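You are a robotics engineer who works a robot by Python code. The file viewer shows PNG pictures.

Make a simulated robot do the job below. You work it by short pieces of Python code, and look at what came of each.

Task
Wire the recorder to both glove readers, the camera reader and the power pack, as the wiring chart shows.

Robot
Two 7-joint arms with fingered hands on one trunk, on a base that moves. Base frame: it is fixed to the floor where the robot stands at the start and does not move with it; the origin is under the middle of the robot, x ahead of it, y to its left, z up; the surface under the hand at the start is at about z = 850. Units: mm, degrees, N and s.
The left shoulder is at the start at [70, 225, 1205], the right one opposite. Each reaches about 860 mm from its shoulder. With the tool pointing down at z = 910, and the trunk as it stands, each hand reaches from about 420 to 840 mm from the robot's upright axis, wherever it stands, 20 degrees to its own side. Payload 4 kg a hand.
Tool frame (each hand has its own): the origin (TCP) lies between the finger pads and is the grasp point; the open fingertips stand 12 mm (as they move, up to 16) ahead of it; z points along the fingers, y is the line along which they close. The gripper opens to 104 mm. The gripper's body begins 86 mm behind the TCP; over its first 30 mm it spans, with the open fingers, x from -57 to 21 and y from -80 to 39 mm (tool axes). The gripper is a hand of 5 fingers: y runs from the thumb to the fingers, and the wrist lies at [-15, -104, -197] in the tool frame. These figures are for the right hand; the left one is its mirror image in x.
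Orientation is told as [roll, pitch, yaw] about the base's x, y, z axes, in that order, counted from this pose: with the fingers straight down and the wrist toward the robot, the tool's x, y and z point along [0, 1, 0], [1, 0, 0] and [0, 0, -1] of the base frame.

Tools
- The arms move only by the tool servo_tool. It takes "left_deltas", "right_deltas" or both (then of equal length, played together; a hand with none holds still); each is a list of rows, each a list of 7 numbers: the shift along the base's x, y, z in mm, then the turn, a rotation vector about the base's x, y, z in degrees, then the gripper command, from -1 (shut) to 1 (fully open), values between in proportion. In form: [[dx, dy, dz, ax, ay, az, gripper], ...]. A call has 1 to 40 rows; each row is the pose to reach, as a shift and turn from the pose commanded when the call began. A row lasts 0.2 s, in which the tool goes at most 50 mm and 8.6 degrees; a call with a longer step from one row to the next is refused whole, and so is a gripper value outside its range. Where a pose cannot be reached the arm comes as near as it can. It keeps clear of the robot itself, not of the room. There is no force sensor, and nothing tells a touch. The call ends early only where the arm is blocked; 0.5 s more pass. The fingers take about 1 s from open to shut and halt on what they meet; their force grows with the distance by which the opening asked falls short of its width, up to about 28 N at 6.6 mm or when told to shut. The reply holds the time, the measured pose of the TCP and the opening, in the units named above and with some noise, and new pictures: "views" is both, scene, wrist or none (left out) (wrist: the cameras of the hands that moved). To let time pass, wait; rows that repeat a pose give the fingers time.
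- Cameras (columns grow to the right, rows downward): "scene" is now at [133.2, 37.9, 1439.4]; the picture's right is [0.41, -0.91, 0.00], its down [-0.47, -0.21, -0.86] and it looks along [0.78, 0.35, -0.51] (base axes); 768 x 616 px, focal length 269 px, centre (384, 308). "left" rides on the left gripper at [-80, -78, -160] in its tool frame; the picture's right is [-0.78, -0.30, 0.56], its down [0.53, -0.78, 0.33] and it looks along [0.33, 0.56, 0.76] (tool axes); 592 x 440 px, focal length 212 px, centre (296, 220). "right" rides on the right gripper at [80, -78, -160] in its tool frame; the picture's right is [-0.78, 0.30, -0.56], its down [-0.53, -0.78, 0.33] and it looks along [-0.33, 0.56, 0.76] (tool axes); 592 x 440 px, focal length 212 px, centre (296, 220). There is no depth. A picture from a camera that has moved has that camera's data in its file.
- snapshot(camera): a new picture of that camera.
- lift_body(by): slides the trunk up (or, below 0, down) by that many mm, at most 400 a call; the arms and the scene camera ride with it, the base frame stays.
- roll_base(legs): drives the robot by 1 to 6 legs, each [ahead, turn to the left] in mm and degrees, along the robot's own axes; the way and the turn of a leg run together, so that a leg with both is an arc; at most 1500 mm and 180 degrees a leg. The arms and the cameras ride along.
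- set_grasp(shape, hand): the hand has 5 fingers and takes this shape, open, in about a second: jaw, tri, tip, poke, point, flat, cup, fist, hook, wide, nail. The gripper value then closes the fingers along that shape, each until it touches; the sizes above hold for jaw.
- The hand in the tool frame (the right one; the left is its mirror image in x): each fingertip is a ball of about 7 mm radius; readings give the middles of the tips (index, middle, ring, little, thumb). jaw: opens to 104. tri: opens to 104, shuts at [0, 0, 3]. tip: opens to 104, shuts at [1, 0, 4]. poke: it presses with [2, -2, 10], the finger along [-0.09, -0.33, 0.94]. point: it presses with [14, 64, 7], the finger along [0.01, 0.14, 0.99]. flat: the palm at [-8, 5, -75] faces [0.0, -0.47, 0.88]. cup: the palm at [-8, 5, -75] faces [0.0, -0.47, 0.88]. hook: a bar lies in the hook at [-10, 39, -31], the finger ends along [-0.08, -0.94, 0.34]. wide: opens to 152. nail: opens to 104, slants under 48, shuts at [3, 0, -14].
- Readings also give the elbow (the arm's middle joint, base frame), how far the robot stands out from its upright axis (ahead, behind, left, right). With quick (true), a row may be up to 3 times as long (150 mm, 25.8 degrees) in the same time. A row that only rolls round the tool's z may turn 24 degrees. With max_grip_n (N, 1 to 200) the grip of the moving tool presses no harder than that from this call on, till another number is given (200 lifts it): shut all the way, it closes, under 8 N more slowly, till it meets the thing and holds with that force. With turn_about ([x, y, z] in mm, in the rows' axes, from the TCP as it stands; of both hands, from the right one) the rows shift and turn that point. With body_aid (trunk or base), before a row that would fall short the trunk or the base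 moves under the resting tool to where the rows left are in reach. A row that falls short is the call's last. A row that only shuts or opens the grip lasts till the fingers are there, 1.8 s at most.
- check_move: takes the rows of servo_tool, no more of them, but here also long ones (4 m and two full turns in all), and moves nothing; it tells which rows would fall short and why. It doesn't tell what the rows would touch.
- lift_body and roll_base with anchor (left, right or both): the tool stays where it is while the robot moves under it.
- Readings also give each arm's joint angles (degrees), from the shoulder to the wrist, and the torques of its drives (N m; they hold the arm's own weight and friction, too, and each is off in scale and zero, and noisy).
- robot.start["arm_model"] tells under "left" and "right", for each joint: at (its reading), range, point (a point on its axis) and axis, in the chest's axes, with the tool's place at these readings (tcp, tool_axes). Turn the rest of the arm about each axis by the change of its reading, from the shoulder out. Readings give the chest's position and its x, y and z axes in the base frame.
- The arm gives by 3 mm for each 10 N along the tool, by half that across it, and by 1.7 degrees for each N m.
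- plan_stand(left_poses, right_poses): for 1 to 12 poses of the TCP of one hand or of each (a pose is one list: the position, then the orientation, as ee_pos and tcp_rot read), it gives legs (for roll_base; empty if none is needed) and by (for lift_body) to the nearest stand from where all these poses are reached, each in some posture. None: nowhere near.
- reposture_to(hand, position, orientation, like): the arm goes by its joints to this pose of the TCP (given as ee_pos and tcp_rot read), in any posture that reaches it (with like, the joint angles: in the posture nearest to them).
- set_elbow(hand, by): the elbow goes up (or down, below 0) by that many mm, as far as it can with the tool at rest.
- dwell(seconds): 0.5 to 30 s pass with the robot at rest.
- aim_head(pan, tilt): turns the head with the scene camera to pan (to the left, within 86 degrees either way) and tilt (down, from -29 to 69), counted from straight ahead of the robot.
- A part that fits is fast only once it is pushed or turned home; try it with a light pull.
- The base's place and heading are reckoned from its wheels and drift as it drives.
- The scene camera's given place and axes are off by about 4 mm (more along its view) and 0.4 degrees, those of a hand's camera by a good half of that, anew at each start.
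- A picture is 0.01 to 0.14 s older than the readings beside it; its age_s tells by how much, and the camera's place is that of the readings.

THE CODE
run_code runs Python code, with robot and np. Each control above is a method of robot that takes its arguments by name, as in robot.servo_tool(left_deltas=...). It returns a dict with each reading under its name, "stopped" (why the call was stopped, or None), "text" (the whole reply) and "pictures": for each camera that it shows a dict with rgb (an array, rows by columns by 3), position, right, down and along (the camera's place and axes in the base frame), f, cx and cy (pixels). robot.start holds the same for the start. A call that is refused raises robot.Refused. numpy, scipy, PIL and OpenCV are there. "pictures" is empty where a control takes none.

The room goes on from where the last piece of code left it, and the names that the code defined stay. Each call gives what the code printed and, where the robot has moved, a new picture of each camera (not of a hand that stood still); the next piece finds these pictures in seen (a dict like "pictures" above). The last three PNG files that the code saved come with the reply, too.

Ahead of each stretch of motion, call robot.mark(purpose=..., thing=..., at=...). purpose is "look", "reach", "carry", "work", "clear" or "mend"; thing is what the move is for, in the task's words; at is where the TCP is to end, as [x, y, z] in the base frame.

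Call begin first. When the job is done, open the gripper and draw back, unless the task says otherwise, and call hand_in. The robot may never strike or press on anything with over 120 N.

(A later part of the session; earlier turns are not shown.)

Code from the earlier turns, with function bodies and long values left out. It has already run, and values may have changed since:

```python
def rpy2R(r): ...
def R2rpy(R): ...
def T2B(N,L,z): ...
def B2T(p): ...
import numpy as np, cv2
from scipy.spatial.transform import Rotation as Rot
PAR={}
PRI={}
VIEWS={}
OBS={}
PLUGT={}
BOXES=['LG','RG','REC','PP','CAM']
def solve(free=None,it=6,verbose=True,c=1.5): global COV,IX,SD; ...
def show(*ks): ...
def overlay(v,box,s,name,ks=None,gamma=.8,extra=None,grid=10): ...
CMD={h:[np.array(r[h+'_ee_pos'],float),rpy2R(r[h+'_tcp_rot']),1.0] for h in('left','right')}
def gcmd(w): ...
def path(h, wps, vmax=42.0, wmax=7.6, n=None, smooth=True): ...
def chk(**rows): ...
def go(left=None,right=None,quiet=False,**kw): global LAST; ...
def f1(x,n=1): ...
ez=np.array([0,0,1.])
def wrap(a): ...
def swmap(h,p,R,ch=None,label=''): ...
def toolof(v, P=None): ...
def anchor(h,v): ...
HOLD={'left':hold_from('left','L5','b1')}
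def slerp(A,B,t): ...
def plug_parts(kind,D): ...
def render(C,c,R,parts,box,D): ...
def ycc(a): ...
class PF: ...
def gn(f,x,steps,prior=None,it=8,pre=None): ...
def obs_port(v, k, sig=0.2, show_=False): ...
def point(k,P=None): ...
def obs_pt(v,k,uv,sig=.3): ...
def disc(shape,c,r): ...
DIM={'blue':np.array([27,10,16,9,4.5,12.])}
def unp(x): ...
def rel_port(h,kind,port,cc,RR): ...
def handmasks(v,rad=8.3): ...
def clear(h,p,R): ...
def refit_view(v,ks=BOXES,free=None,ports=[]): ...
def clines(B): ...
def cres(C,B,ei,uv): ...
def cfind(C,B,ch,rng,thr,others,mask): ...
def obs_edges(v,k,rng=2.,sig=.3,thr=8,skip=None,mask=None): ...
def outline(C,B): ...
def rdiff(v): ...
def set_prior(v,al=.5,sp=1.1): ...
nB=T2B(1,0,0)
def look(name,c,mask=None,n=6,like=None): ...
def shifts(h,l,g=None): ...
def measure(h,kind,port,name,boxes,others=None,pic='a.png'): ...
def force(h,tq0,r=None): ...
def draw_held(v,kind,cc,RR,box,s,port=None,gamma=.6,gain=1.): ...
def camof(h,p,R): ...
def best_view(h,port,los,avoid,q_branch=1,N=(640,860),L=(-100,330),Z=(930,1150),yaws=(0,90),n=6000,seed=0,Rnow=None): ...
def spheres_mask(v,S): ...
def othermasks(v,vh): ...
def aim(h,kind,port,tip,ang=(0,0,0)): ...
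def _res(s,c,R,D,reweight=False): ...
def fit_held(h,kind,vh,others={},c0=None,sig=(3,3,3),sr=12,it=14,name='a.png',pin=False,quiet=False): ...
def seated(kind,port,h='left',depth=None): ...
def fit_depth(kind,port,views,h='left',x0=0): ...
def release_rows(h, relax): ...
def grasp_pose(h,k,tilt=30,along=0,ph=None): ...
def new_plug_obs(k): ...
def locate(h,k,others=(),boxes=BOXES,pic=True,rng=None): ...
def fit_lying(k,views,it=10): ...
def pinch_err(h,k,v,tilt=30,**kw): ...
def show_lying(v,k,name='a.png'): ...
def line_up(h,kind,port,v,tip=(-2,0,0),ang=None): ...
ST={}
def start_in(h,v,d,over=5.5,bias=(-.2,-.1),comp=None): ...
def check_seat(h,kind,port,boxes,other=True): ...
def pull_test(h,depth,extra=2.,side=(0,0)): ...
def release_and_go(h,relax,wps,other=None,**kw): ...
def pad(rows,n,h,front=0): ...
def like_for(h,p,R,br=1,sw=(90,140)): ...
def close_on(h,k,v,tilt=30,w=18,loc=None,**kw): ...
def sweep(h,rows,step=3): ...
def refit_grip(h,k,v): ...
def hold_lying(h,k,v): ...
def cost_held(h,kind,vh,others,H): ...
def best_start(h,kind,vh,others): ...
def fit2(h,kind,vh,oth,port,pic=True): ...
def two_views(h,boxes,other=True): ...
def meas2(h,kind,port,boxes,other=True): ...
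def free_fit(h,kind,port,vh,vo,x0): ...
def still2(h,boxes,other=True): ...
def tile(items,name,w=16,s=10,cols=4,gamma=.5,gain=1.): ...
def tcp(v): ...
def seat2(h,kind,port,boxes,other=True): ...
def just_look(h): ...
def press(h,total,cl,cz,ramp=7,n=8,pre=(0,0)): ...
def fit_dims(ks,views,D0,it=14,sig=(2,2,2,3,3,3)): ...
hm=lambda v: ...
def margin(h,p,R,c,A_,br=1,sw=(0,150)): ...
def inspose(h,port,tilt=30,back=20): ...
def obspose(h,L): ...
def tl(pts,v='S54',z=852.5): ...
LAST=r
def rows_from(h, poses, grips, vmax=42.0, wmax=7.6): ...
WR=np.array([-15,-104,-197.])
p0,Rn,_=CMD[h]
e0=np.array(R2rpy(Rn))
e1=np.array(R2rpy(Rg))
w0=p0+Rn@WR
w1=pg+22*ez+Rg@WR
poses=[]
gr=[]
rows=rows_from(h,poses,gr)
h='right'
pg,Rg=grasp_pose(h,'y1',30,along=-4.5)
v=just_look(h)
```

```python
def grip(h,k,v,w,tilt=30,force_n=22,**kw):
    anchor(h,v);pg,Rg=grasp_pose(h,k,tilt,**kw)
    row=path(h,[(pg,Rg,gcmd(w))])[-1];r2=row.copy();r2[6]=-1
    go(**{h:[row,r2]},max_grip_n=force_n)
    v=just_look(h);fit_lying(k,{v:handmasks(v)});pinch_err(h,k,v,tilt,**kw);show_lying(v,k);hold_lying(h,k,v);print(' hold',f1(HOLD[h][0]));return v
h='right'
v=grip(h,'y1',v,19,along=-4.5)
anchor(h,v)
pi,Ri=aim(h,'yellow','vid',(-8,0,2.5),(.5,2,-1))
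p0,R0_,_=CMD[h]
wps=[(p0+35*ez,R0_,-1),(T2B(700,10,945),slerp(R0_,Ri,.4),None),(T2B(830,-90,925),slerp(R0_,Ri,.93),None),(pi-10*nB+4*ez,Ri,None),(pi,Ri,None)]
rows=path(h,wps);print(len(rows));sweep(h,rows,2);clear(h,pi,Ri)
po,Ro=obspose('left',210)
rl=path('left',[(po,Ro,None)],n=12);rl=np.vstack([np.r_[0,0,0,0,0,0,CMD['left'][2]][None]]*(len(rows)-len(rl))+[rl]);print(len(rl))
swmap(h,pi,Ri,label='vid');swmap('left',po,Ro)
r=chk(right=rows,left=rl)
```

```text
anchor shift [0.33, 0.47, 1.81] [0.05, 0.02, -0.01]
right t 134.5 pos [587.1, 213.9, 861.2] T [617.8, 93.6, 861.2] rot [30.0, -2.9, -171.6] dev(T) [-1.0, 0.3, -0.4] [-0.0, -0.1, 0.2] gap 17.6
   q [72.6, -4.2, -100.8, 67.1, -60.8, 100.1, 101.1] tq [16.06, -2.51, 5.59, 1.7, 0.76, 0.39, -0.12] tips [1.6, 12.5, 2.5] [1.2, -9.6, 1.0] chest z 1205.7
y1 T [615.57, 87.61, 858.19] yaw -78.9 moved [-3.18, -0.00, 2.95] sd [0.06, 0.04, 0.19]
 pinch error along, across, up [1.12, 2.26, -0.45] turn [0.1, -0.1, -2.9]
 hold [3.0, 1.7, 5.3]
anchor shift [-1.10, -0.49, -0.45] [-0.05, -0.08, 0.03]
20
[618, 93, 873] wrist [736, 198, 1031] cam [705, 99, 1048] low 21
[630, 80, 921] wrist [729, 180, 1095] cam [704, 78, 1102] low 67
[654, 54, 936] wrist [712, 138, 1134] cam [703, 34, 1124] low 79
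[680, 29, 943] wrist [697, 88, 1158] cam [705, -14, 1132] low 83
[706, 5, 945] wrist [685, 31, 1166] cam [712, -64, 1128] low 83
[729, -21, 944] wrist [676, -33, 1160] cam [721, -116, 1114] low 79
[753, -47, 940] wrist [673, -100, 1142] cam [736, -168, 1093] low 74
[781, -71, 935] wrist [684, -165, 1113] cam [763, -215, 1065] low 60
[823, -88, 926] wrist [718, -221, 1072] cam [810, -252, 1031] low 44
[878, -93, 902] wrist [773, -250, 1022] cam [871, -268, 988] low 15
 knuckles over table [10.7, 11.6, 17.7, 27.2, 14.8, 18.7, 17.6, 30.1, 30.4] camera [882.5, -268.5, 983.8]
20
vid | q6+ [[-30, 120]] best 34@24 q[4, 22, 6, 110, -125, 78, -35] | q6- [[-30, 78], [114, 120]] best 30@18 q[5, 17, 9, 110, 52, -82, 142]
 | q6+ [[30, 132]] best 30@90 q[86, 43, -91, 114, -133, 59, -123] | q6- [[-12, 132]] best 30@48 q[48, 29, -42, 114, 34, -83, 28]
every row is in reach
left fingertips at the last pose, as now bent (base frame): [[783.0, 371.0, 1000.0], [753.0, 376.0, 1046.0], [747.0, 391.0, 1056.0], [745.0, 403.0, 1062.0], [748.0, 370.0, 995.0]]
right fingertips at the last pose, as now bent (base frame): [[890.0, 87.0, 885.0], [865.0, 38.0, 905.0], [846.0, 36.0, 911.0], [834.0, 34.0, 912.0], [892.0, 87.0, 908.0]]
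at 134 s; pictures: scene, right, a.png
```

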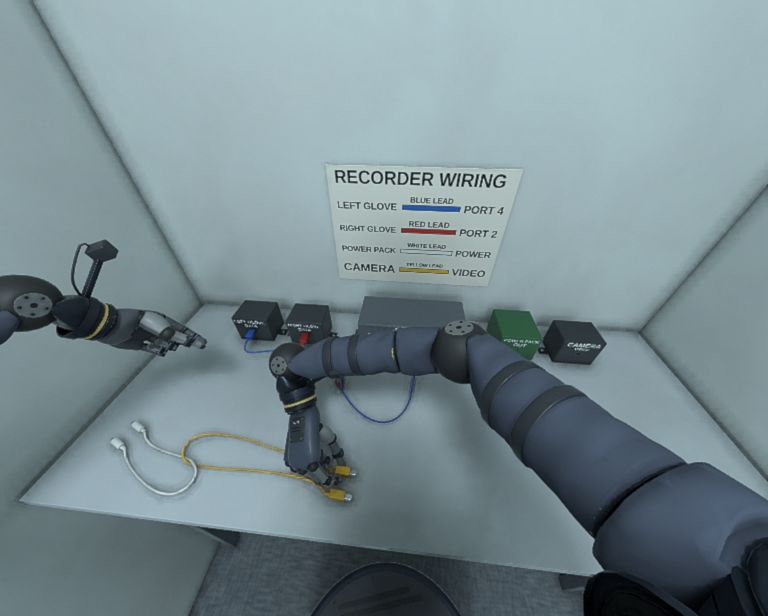

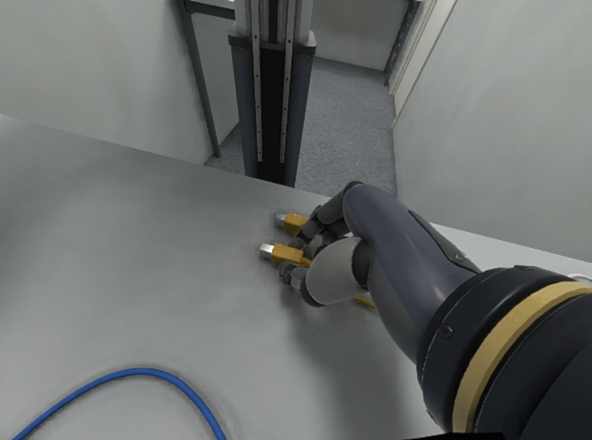

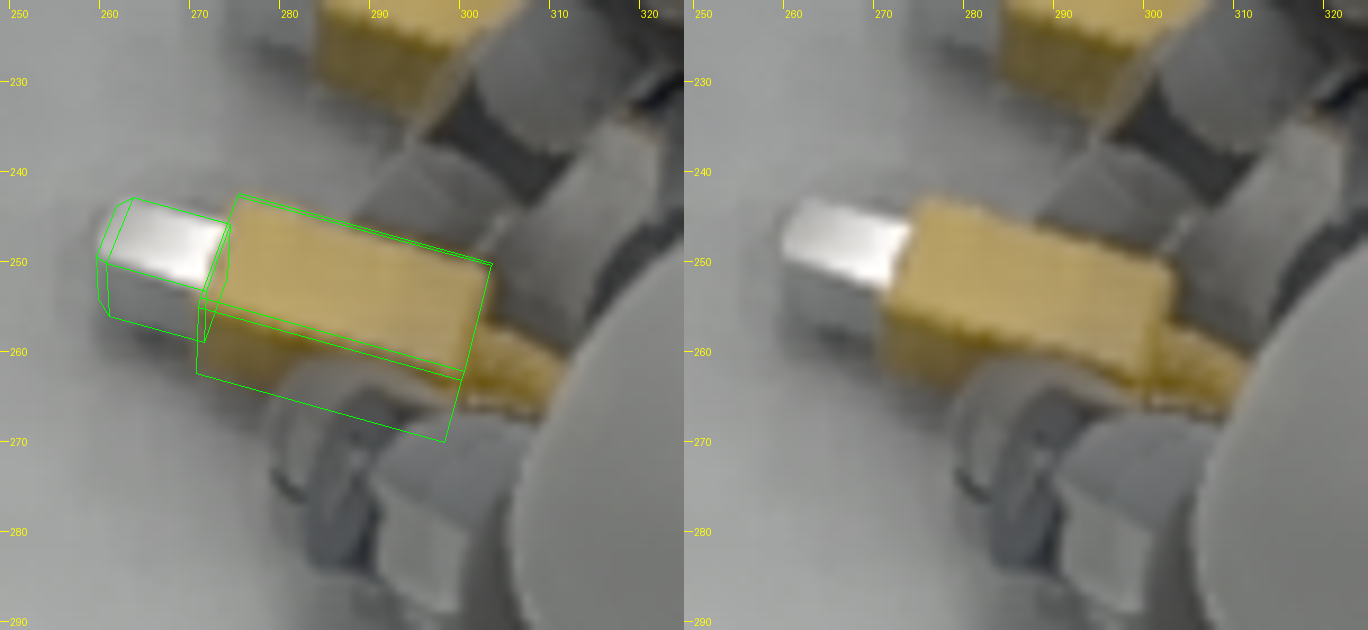

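```python
h='right';print(LAST['right_fingertips'])
robot.mark(purpose='carry',thing='yellow plug to the recorder, VIDEO',at=pi.tolist())
go(right=rows,left=rl);print(B2T(np.array(LAST['right_elbow'])),B2T(np.array(LAST['left_elbow'])))
vh,d,a=meas2(h,'yellow','vid',['REC','PP'])
```

```text
[[1.6, 12.5, 2.5], [-7.7, -2.8, -54.3], [-25.1, -7.2, -62.6], [-35.9, -6.9, -67.0], [1.2, -9.6, 1.0]]
left t 138.9 pos [765.8, 369.8, 1000.0] T [823.8, 211.0, 1000.0] rot [3.1, -9.8, 1.9] dev(T) [-1.2, 1.0, 0.0] [0.1, 0.2, 0.1] gap 23.1
   q [97.8, 42.0, -104.8, 113.9, -132.2, 53.1, -116.1] tq [19.39, 0.39, 7.46, -0.59, -0.55, -0.17, 0.07] tips [0.3, 18.3, 4.1] [0.5, -18.4, 2.9] chest z 1206.7
right t 138.9 pos [891.7, 85.4, 897.9] T [891.0, -92.6, 897.9] rot [-33.0, 84.5, -142.5] dev(T) [2.1, 0.9, 0.3] [-0.1, -0.0, 0.0] gap 15.2
   q [76.1, 68.9, -108.8, 109.7, -107.3, 13.9, 4.4] tq [10.68, 3.04, 6.98, 2.83, 0.01, -0.69, 0.01] tips [1.1, 11.8, 2.8] [1.2, -9.6, 1.0] chest z 1206.7
[ 641.9 -481.3 1165. ] [ 500.6  477.2 1237.3]
n 89 median 0.22 >3: 0 step 0.001
v_R59 0.06 -0.01 -0.02 -0.67 -3.17 -0.09 +- 0.04 0.06 0.05 0.24 0.20 0.19
n 38 median 0.24 >3: 0 step 0.001
v_L59 -0.01 -0.08 -0.02 -0.37 0.64 1.63 +- 0.07 0.06 0.06 0.41 0.48 0.45
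 true-cmd [0.93, -1.77, 0.83]
 start [(np.float64(0.33), 0, 0, 0), (np.float64(0.335), 0, 0, -1.2), (np.float64(0.337), 0, -8, 0)]
 x [0.43, 0.05, -1.79, -0.55, -1.82, -3.00] sd [0.05, 0.05, 0.06, 0.43, 0.22, 0.20] last [-0.01, 0.01, -0.01, -0.05, -0.03, -0.03]
 tips in plug frame [-3.2, -10.1, 3.5, -4.1, 11.3, 4.3] plug in tool [2.5, 1.6, 7.1] turn vs nominal [2.4, -1.8, -0.1]
 cost 0.219
 tip rel. vid: N,L,z [-6.69, -0.94, 2.12] turn about N,L,z [-0.1, 4.9, -3.1]
at 139 s; pictures: scene, right, left, a.png
```

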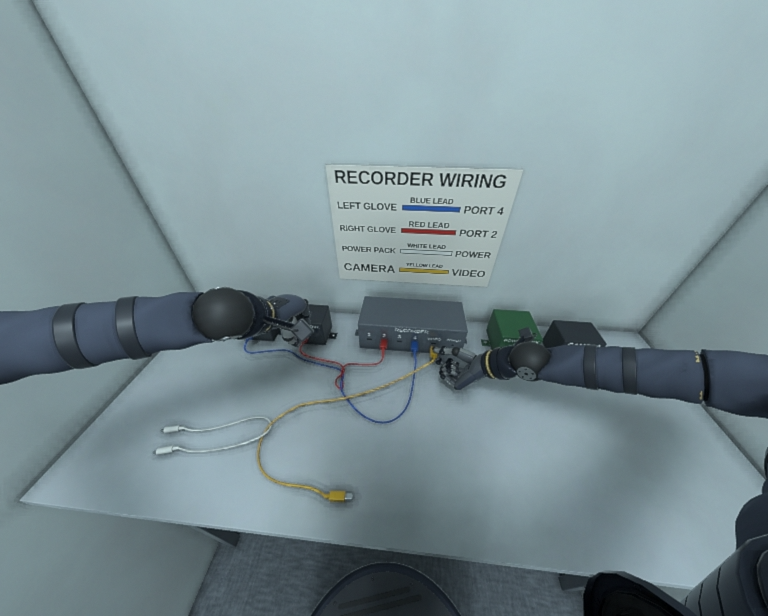

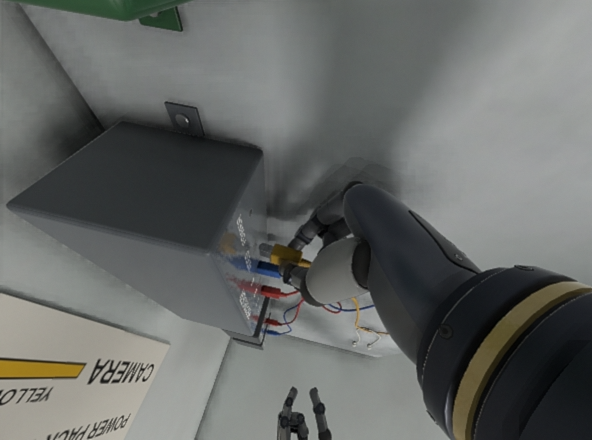

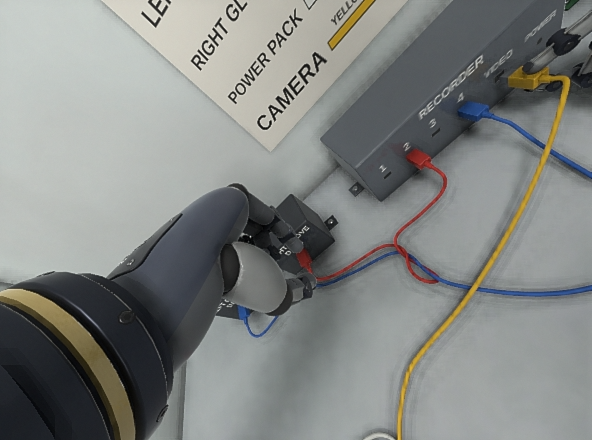

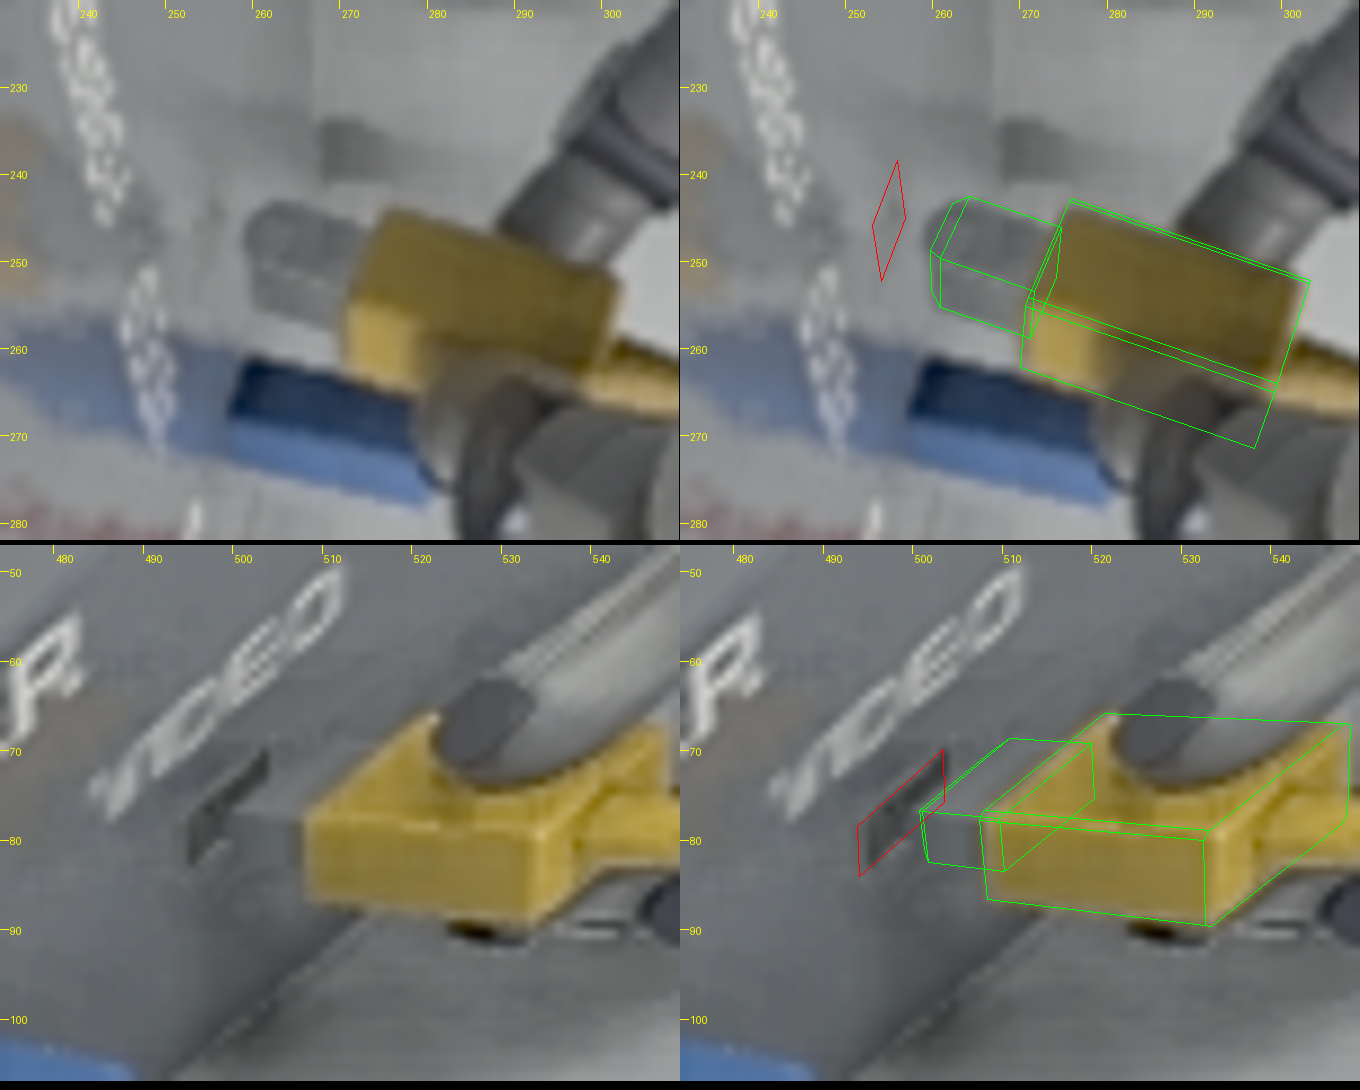

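```python
h='right';DIM['yellow'][3]=12.5
line_up(h,'yellow','vid',vh,(-2.2,0,0),(0,2.5,-1.0))
vh,d,a=meas2(h,'yellow','vid',['REC','PP'])
```

```text
anchor shift [0.93, -1.77, 0.83] [-0.08, -0.15, -0.27]
 knuckles over table [7.6, 7.8, 13.3, 22.1, 10.2, 13.4, 13.8, 24.1, 27.9] camera [889.1, -270.7, 980.7]
right t 139.9 pos [894.1, 86.6, 895.3] T [893.6, -91.9, 895.3] rot [-15.0, 86.8, -122.1] dev(T) [-0.2, 3.5, 0.2] [0.1, -0.1, 0.7] gap 15.2
   q [77.0, 68.1, -111.2, 107.9, -102.3, 10.5, -3.8] tq [11.88, 3.21, 6.59, 2.45, 0.17, -0.8, -0.05] tips [1.1, 11.8, 2.8] [1.2, -9.6, 1.0] chest z 1206.7
n 89 median 0.24 >3: 0 step 0.0
v_R60 0.10 -0.06 -0.02 0.47 -1.79 0.28 +- 0.04 0.06 0.05 0.23 0.19 0.17
n 34 median 0.21 >3: 0 step 0.001
v_L60 -0.01 -0.07 -0.01 -0.30 0.72 1.47 +- 0.07 0.06 0.06 0.41 0.49 0.45
 true-cmd [-0.84, 0.34, 0.19]
 start [(np.float64(0.263), 0, 0, 0), (np.float64(0.283), 4.5, 0, -1.2), (np.float64(0.284), 4.5, 0, 0)]
 x [0.32, -0.18, -0.17, -0.36, -1.44, 1.66] sd [0.05, 0.05, 0.06, 0.48, 0.23, 0.19] last [-0.01, 0.00, -0.00, -0.04, -0.01, 0.00]
 tips in plug frame [-3.8, -9.8, 3.7, -3.9, 11.6, 4.6] plug in tool [2.7, 1.7, 7.4] turn vs nominal [2.0, -3.3, 1.5]
 cost 0.25
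 tip rel. vid: N,L,z [-2.72, -0.04, 0.88] turn about N,L,z [-0.4, 0.6, -2.3]
at 140 s; pictures: scene, right, a.png
```

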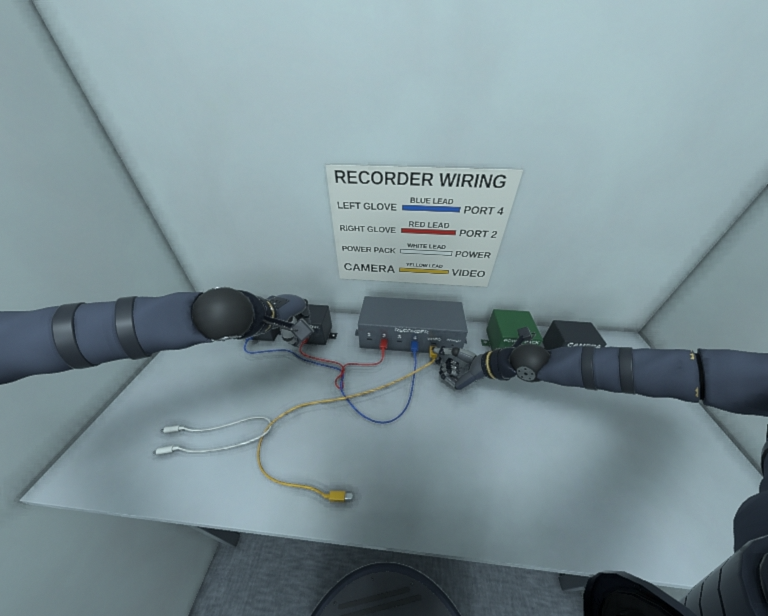

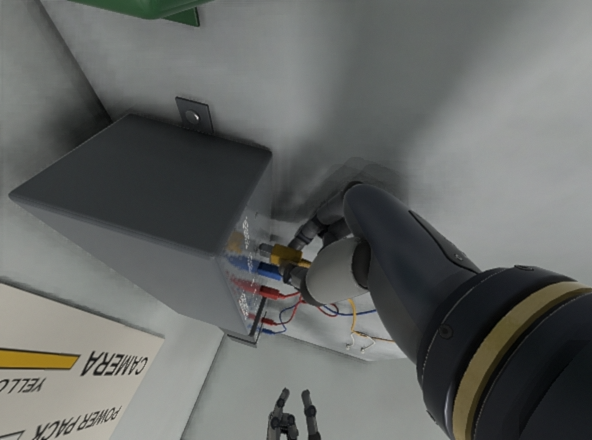

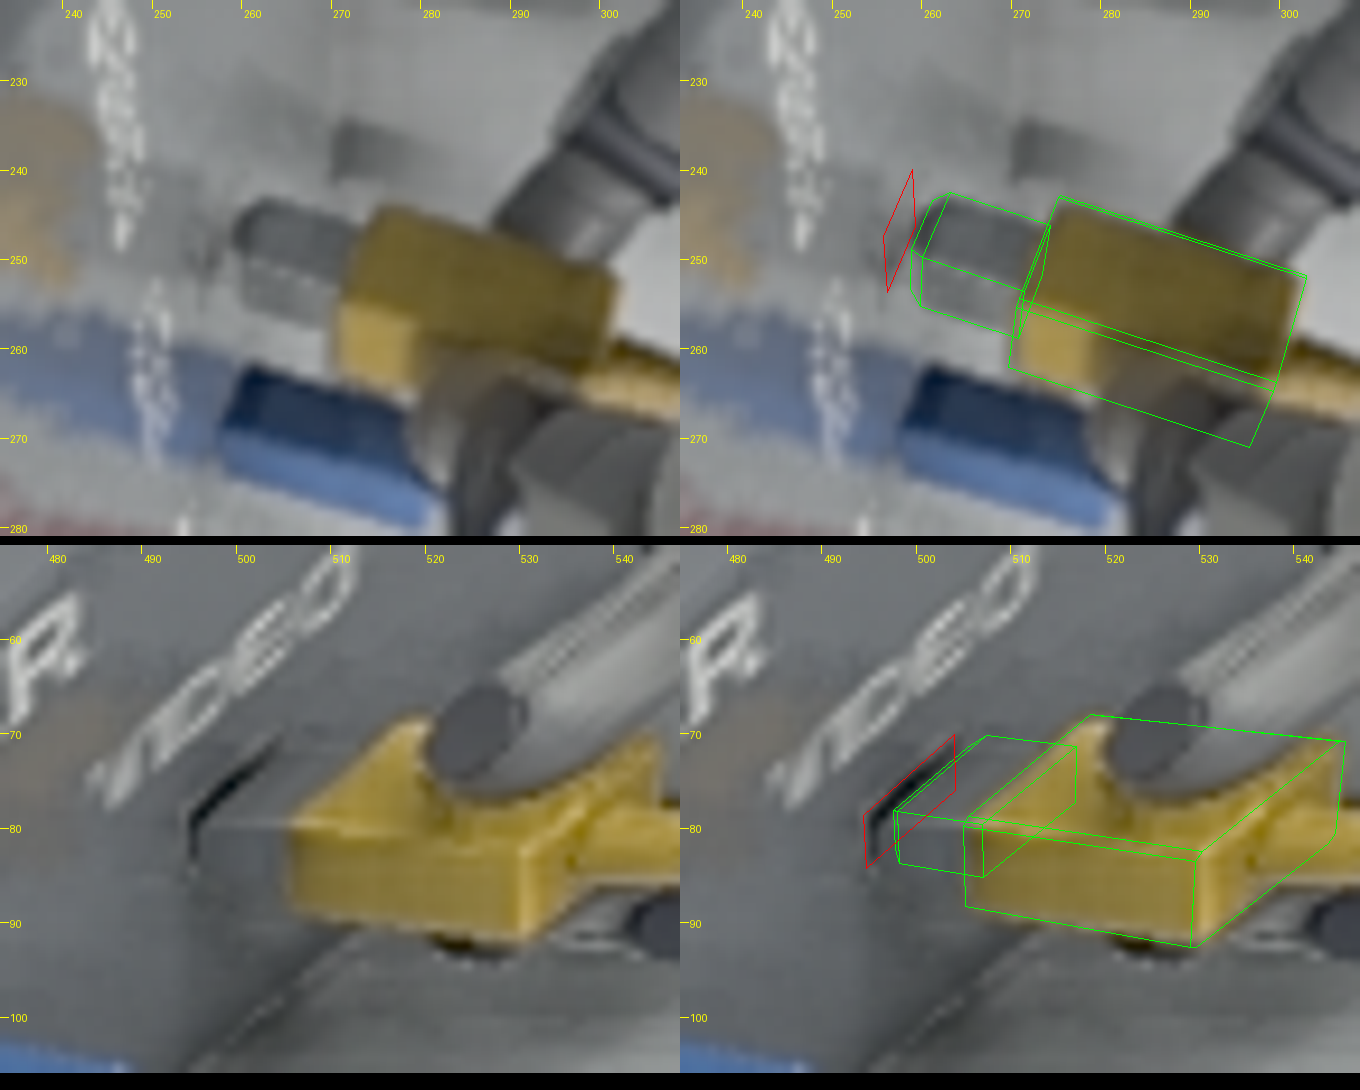

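```python
h='right'
robot.mark(purpose='work',thing='push the yellow plug into VIDEO',at=(toolof(vh)[0]+15*nB).tolist())
start_in(h,vh,d,over=6,bias=(0,-.3),comp=(.25,.22))
vh,vo,d,a=seat2(h,'yellow','vid',['REC','PP'])
```

```text
anchor shift [-0.84, 0.34, 0.19] [0.05, -0.22, 0.17]
right t 141.6 pos [898.0, 87.2, 892.5] T [897.5, -92.1, 892.5] rot [-16.9, 86.5, -124.2] dev(T) [-4.2, 1.8, -2.6] [-0.1, 0.4, 0.3] gap 15.2
   q [77.9, 67.2, -112.2, 106.4, -96.2, 10.4, -9.2] tq [14.83, 2.39, 9.86, -1.04, 0.04, -1.95, 0.15] tips [1.0, 12.1, 3.4] [-1.9, -9.6, 0.9] chest z 1207.5
 force [12.7, 5.3, -2.1]
n 96 median 0.34 >3: 2 step 0.09
v_R61 0.02 -0.09 -0.17 0.17 -2.88 0.36 +- 0.04 0.06 0.04 0.18 0.08 0.16
n 31 median 0.21 >3: 0 step 0.0
v_L61 0.00 -0.02 -0.02 -0.58 -0.39 0.60 +- 0.07 0.07 0.07 0.63 0.49 0.57
 true-cmd [-3.91, -0.85, -1.93]
 TCP [897.77, -94.80, 893.14] pushed [6.0, 1.1, 1.0]
[(np.float64(0.315), np.float64(-11.0), 0), (np.float64(0.323), np.float64(-11.0), -5), (np.float64(0.372), np.float64(-10.0), 0)]
 x [-1.79, -0.85, -0.79, -2.76, 2.43, 1.34] sd [0.04, 0.04, 0.05, 0.45, 0.22, 0.19] last [-0.01, 0.01, -0.01, 0.05, -0.06, -0.08]
 tips in plug frame [-1.8, -10.3, 2.0, -4.1, 11.6, 2.8] plug in tool [0.9, 1.7, 5.8] turn vs nominal [-0.4, 1.3, 3.9]
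 tip rel. vid: N,L,z [-0.32, 1.90, -0.27] turn about N,L,z [-2.8, -1.3, 2.4]
at 142 s; pictures: scene, right, a.png
```

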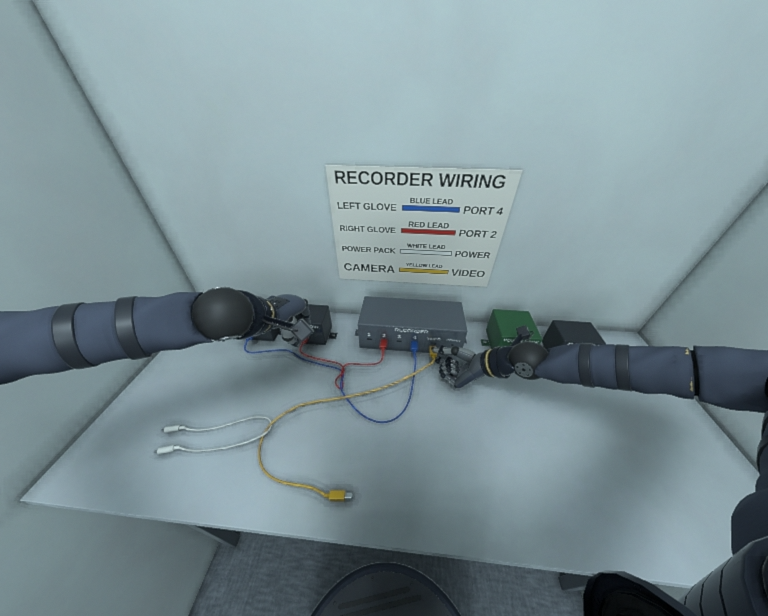

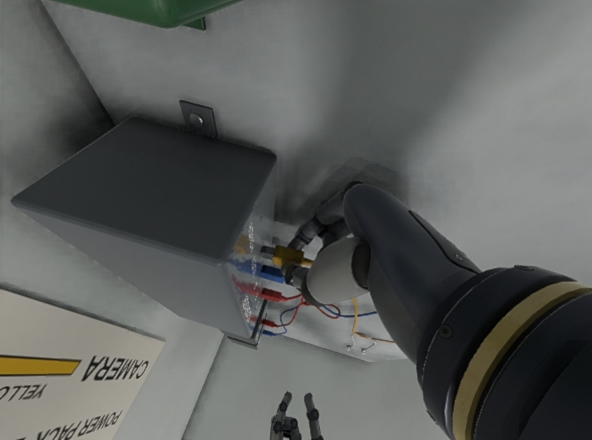

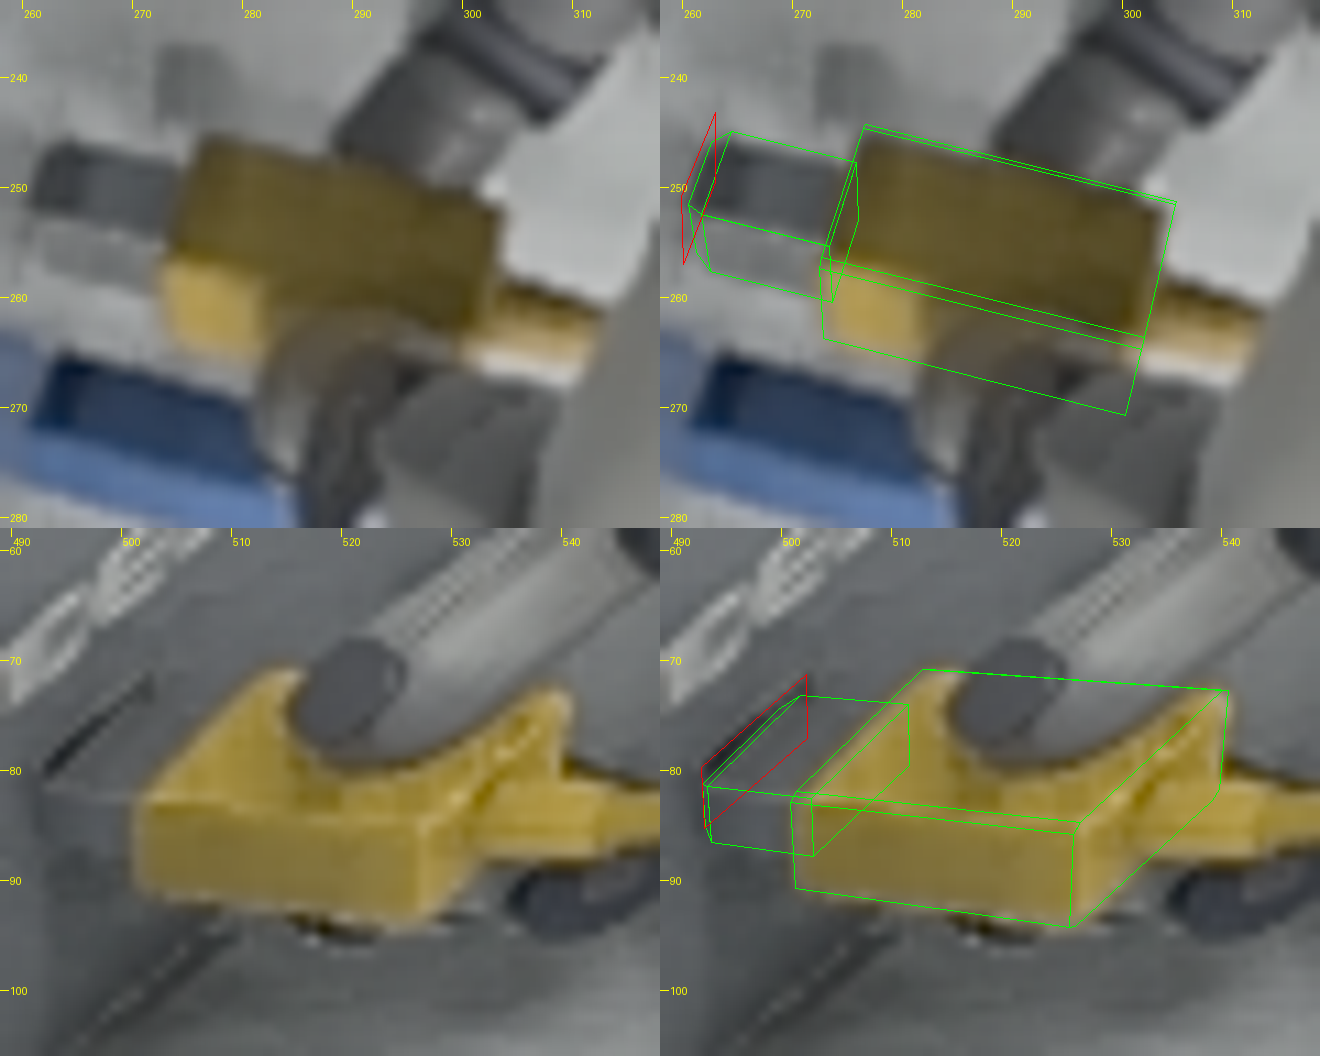

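```python
h='right'
robot.mark(purpose='mend',thing='yellow plug, on the rim of VIDEO',at=(ST['p0']-1.5*nB).tolist())
d0=B2T(ST['p0']-CMD[h][0])+[-1.2,-.8,0]
go(right=shifts(h,[d0*.5,d0]))
vh,d,a=meas2(h,'yellow','vid',['REC','PP'])
```

```text
right t 142.3 pos [895.9, 87.7, 894.4] T [895.5, -91.2, 894.4] rot [-15.2, 86.8, -122.5] dev(T) [1.1, 4.7, 0.3] [0.1, 0.1, 0.3] gap 15.2
   q [77.2, 67.9, -111.5, 107.2, -100.0, 10.2, -6.0] tq [11.17, 3.01, 7.01, 2.54, 0.06, -0.71, -0.02] tips [1.1, 12.1, 2.6] [0.4, -10.5, 0.6] chest z 1207.8
n 62 median 0.21 >3: 1 step 0.193
v_R62 0.04 -0.00 0.02 0.44 0.60 -0.56 +- 0.05 0.07 0.06 0.23 0.43 0.27
n 34 median 0.18 >3: 0 step 0.009
v_L62 -0.05 -0.06 -0.05 -0.52 -0.33 2.24 +- 0.07 0.07 0.06 0.42 0.49 0.46
 true-cmd [1.58, 2.50, -0.14]
 start [(np.float64(0.251), 0, 0, 1.2), (np.float64(0.252), -4.5, 0, 1.2), (np.float64(0.262), 0, 0, 0)]
 x [1.25, -0.80, 1.14, 1.39, -1.58, -1.30] sd [0.04, 0.05, 0.06, 0.47, 0.23, 0.19] last [0.01, 0.00, 0.01, -0.12, -0.02, -0.01]
 tips in plug frame [-3.1, -10.7, 2.0, -3.7, 11.9, 2.9] plug in tool [2.5, 1.2, 5.4] turn vs nominal [1.1, -0.3, 2.6]
 cost 0.186
 tip rel. vid: N,L,z [-0.72, 1.52, 0.59] turn about N,L,z [-1.3, -0.3, 0.8]
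at 142 s; pictures: scene, a.png
```

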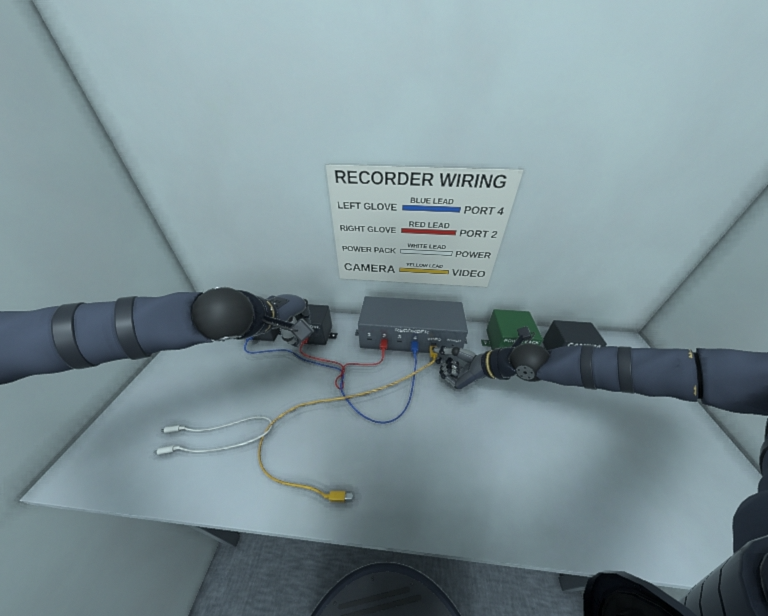

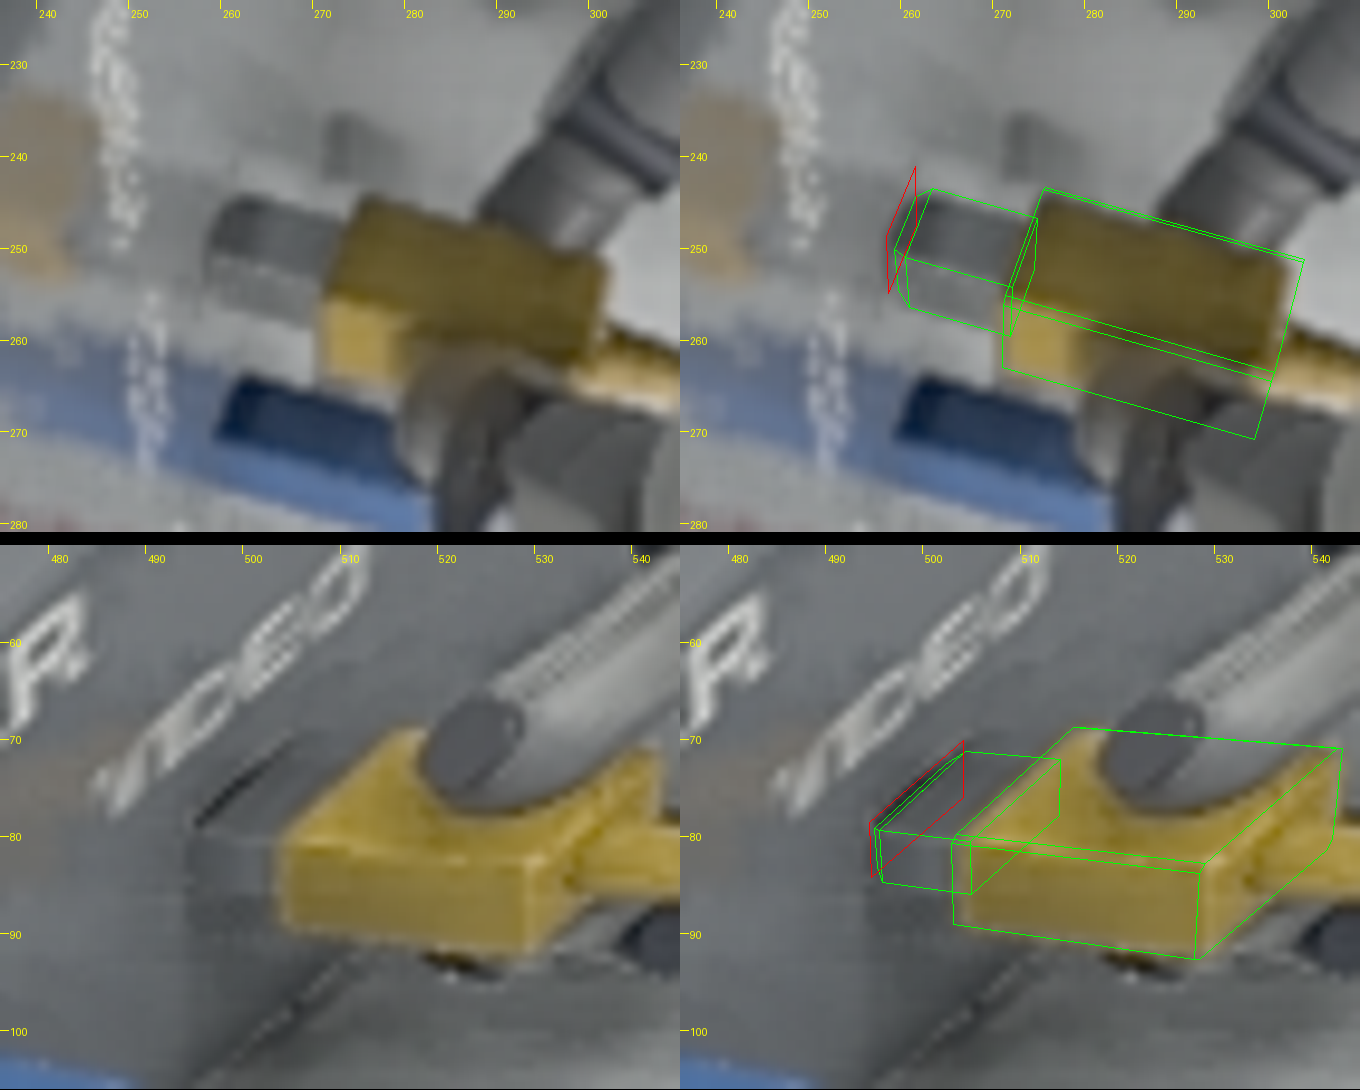

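```python
_refit0=refit_view
def refit_view(v,ks=BOXES,free=None,ports=[]):
    # wider first search, as the readings of the right arm can be 3 mm off
    for it,rg in enumerate((4,3,2,1.5,1.5)):
        for k in ks: obs_edges(v,k,rg if VIEWS[v]['cam']!='scene' else min(rg,2.5),thr=8 if k not in PLUGT else 5)
        if it==4:
            for k in ports: obs_port(v,k,show_=True)
        solve(free=free or ['v_'+v],it=2,verbose=it==4)
    show('v_'+v)
h='right'
go(right=shifts(h,[(0,-1,-.3),(0,-2.0,-.6)]))
vh,d,a=meas2(h,'yellow','vid',['REC','PP'])
```

```text
right t 142.9 pos [895.9, 84.4, 892.0] T [894.9, -94.4, 892.0] rot [-14.9, 86.8, -122.3] dev(T) [0.4, 3.4, -1.5] [0.1, 0.1, 0.2] gap 15.2
   q [79.4, 67.9, -114.4, 107.2, -98.9, 9.2, -6.6] tq [11.5, 1.72, 6.64, 1.85, 0.19, -0.82, -0.06] tips [1.1, 12.1, 2.6] [1.2, -9.5, 0.8] chest z 1205.4
n 109 median 0.35 >3: 0 step 0.004
v_R63 0.01 -0.11 -0.20 0.37 -2.23 0.72 +- 0.03 0.06 0.03 0.14 0.06 0.15
n 34 median 0.17 >3: 0 step 0.004
v_L63 -0.06 -0.06 -0.06 -0.57 -0.24 2.34 +- 0.07 0.07 0.06 0.41 0.49 0.46
 true-cmd [1.29, 0.40, -1.37]
 start [(np.float64(0.238), 0, 0, 0), (np.float64(0.247), 0, 0, -1.2), (np.float64(0.257), 4.5, 0, -1.2)]
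 x [0.48, -0.40, -0.61, -1.38, -1.86, -0.47] sd [0.05, 0.05, 0.06, 0.47, 0.24, 0.21] last [0.00, -0.00, 0.00, 0.01, -0.05, -0.03]
 tips in plug frame [-3.4, -10.4, 2.4, -3.4, 11.2, 4.2] plug in tool [2.6, 1.6, 6.2] turn vs nominal [-0.3, -2.2, 2.1]
 cost 0.203
 tip rel. vid: N,L,z [-0.52, -2.92, -1.81] turn about N,L,z [-2.6, 0.1, -1.2]
at 143 s; pictures: scene, a.png
```

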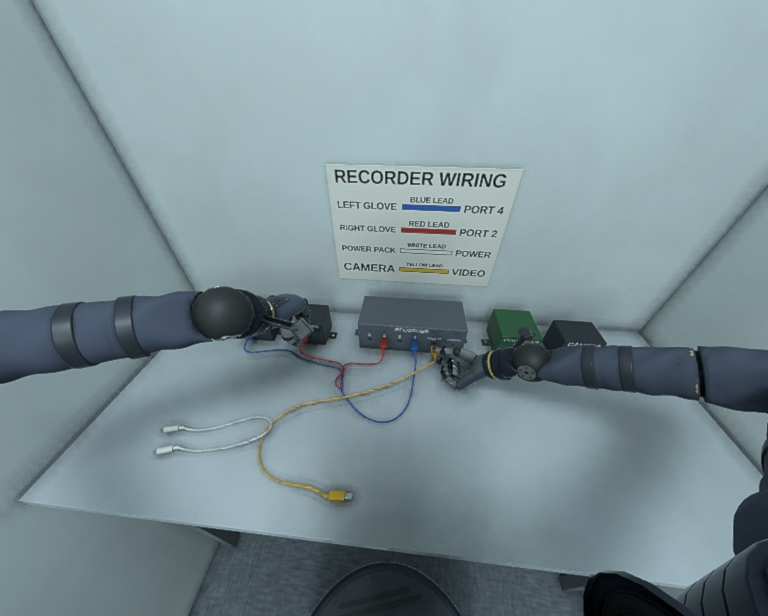

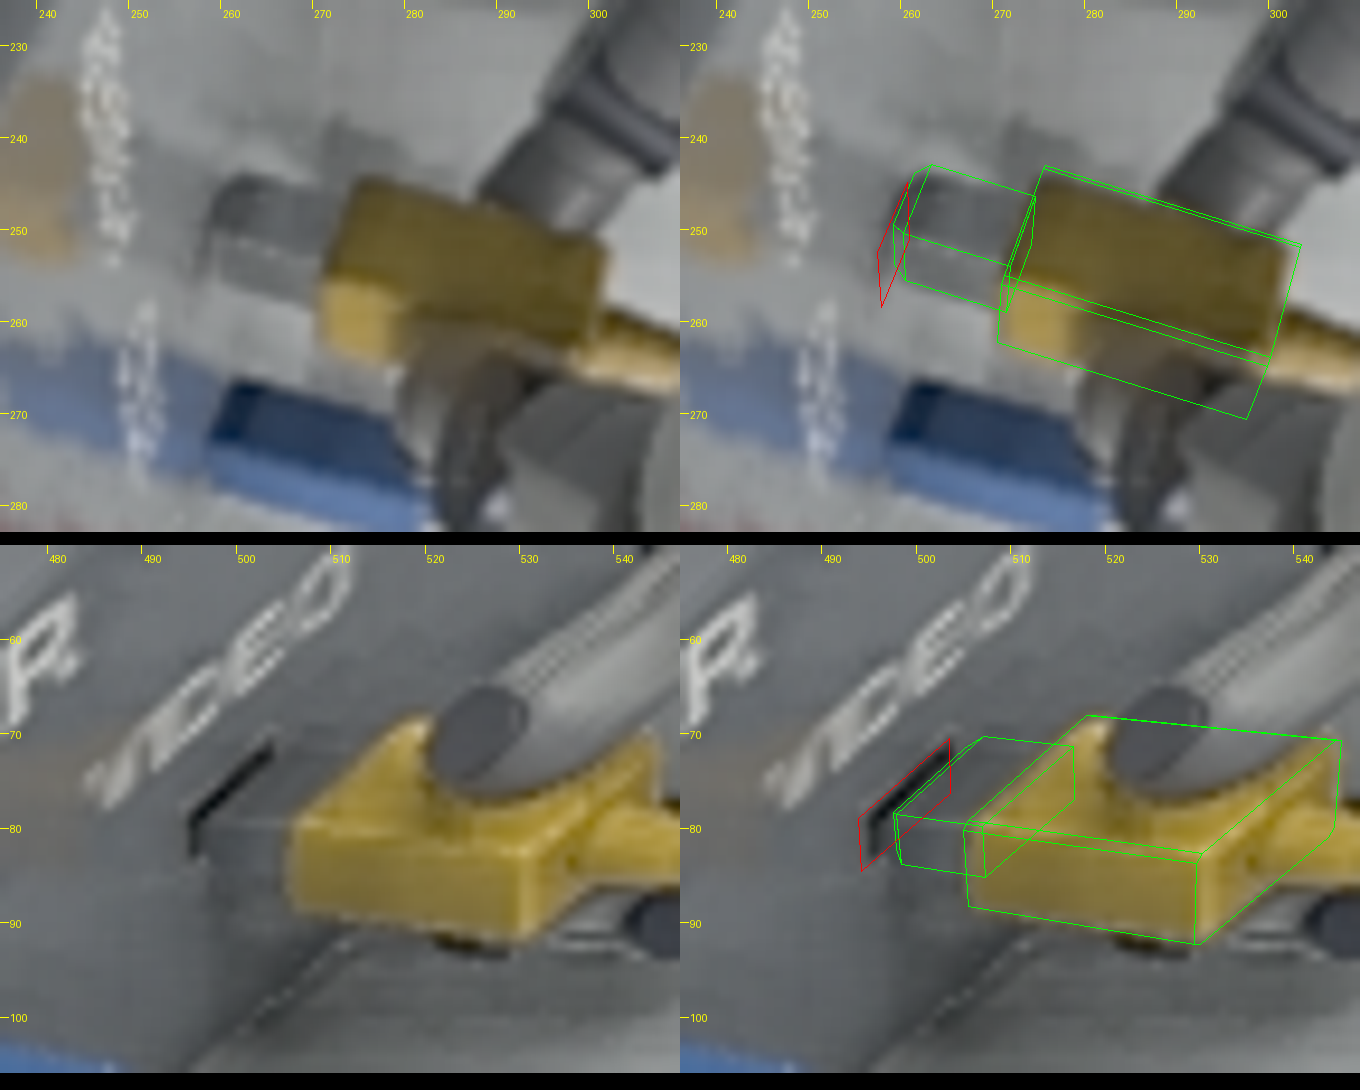

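```python
for v in('L21','L22','L4','R27','R28','R49','R53','R55','L55','L59','L63'):
    for k in('p1','p3','vid','pow'):
        if (v,k) in(('L63','vid'),): continue
        try:
            keep=dict(OBS);obs_port(v,k,show_=True);OBS.clear();OBS.update(keep)
        except Exception as e: print(v,k,'fail')
show('o_p1','o_p3','o_vid','o_pow','o_p2','o_p4','o_PP','o_CAM','prot')
print([k for k in OBS if k[0]=='L63'],PRI['v_L63'],PRI['v_R63'])
overlay('L63',(300,0,592,220),4.5,'a.png',['REC'],.7)
overlay('R63',(0,0,330,360),3.5,'b.png',['REC','PP'],.7)
```

```text
L21 p1 [-0.17, -0.06] [0.05, 0.03] [-70.0, 22.1]
L21 p3 [-0.13, -0.07] [0.05, 0.03] [-67.1, 21.3]
L21 vid [-0.08, -0.04] [0.03, 0.03] [-75.1, 32.3]
L21 pow [-0.02, -0.05] [0.05, 0.05] [-71.3, 20.6]
L22 p1 [0.03, 0.01] [0.05, 0.03] [-66.2, 19.3]
L22 p3 [0.02, -0.02] [0.05, 0.03] [-65.2, 19.6]
L22 vid [0.07, -0.01] [0.04, 0.03] [-76.5, 34.2]
L22 pow [0.06, 0.10] [0.04, 0.06] [-72.2, 19.6]
L4 p1 [-0.02, -0.01] [0.05, 0.03] [-66.7, 20.8]
L4 p3 [0.00, 0.00] [0.05, 0.03] [-65.5, 20.2]
L4 vid [-0.04, 0.01] [0.04, 0.04] [-68.7, 28.5]
L4 pow [0.02, -0.06] [0.06, 0.06] [-63.9, 17.6]
R27 p3 [-1.04, 3.30] [0.23, 0.29] [-4.7, -17.2]
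R27 vid [0.16, 0.13] [0.04, 0.05] [-56.8, 21.2]
R27 pow [-0.01, 0.14] [0.07, 0.08] [-50.9, 9.4]
R28 p3 [0.01, -0.00] [0.08, 0.09] [-33.5, -0.2]
R28 vid [0.03, 0.04] [0.04, 0.05] [-53.7, 17.1]
R28 pow [0.07, 0.11] [0.07, 0.08] [-47.6, 6.7]
R49 p1 [-0.18, 0.02] [0.09, 0.09] [-33.4, 2.4]
R49 p3 [0.03, 0.26] [0.06, 0.06] [-49.2, 11.5]
R49 vid [0.12, 0.37] [0.05, 0.05] [-56.7, 19.1]
R49 pow [0.11, 0.33] [0.07, 0.07] [-55.5, 12.8]
R53 p1 [3.01, 0.75] [0.11, 0.11] [-4.2, -30.0]
R53 p3 [1.63, 1.13] [0.07, 0.07] [-51.7, 14.7]
R53 vid [1.26, 0.92] [0.04, 0.05] [-59.9, 22.1]
R53 pow [0.99, 0.81] [0.07, 0.07] [-57.5, 14.7]
R55 p1 [0.16, -0.09] [0.06, 0.07] [-59.5, 18.3]
R55 p3 [0.32, -0.14] [0.06, 0.07] [-57.4, 17.6]
R55 vid [0.18, -0.59] [0.05, 0.05] [-62.6, 24.9]
R55 pow [0.16, -0.63] [0.10, 0.10] [-46.7, 13.2]
L55 p1 [0.03, 0.00] [0.18, 0.11] [-51.7, 10.9]
L55 p3 [-0.04, -0.03] [0.26, 0.15] [-26.0, -4.9]
L55 vid [0.06, 0.01] [0.23, 0.11] [-21.2, -11.1]
L55 pow [-0.72, -0.36] [0.51, 0.20] [-6.9, -19.0]
L59 p1 [0.34, -0.15] [0.05, 0.04] [-83.5, 31.4]
L59 p3 [0.47, -0.26] [0.06, 0.06] [-62.6, 20.5]
L59 vid [0.64, -0.85] [0.06, 0.08] [-40.3, 18.7]
L59 pow [0.82, -0.69] [0.07, 0.09] [-42.0, 6.2]
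L63 p1 [0.22, -0.11] [0.05, 0.05] [-76.6, 28.0]
L63 p3 [0.41, -0.32] [0.05, 0.05] [-64.6, 23.8]
L63 pow [0.57, -0.35] [0.08, 0.10] [-36.1, 3.6]
o_p1 109.99 41.91 +- 
o_p2 70.01 41.92 +- 
o_p3 29.96 41.91 +- 
o_p4 -10.06 41.93 +- 
o_vid -60.02 41.94 +- 
o_pow -110.11 42.00 +- 
o_PP -0.04 41.99 +- 
o_CAM 0.06 41.94 +- 
prot 0.30 +- 
[('L63', 'e', 'REC')] (array([ 0. ,  0. ,  0. , -0.2,  0.3,  1. ]), array([0.1, 0.1, 0.1, 0.8, 0.8, 0.8])) (array([ 0. ,  0. ,  0. , -0.3, -0.8,  0.3]), array([0.1, 0.1, 0.1, 0.8, 0.8, 0.8]))
at 143 s; pictures: a.png, b.png
```

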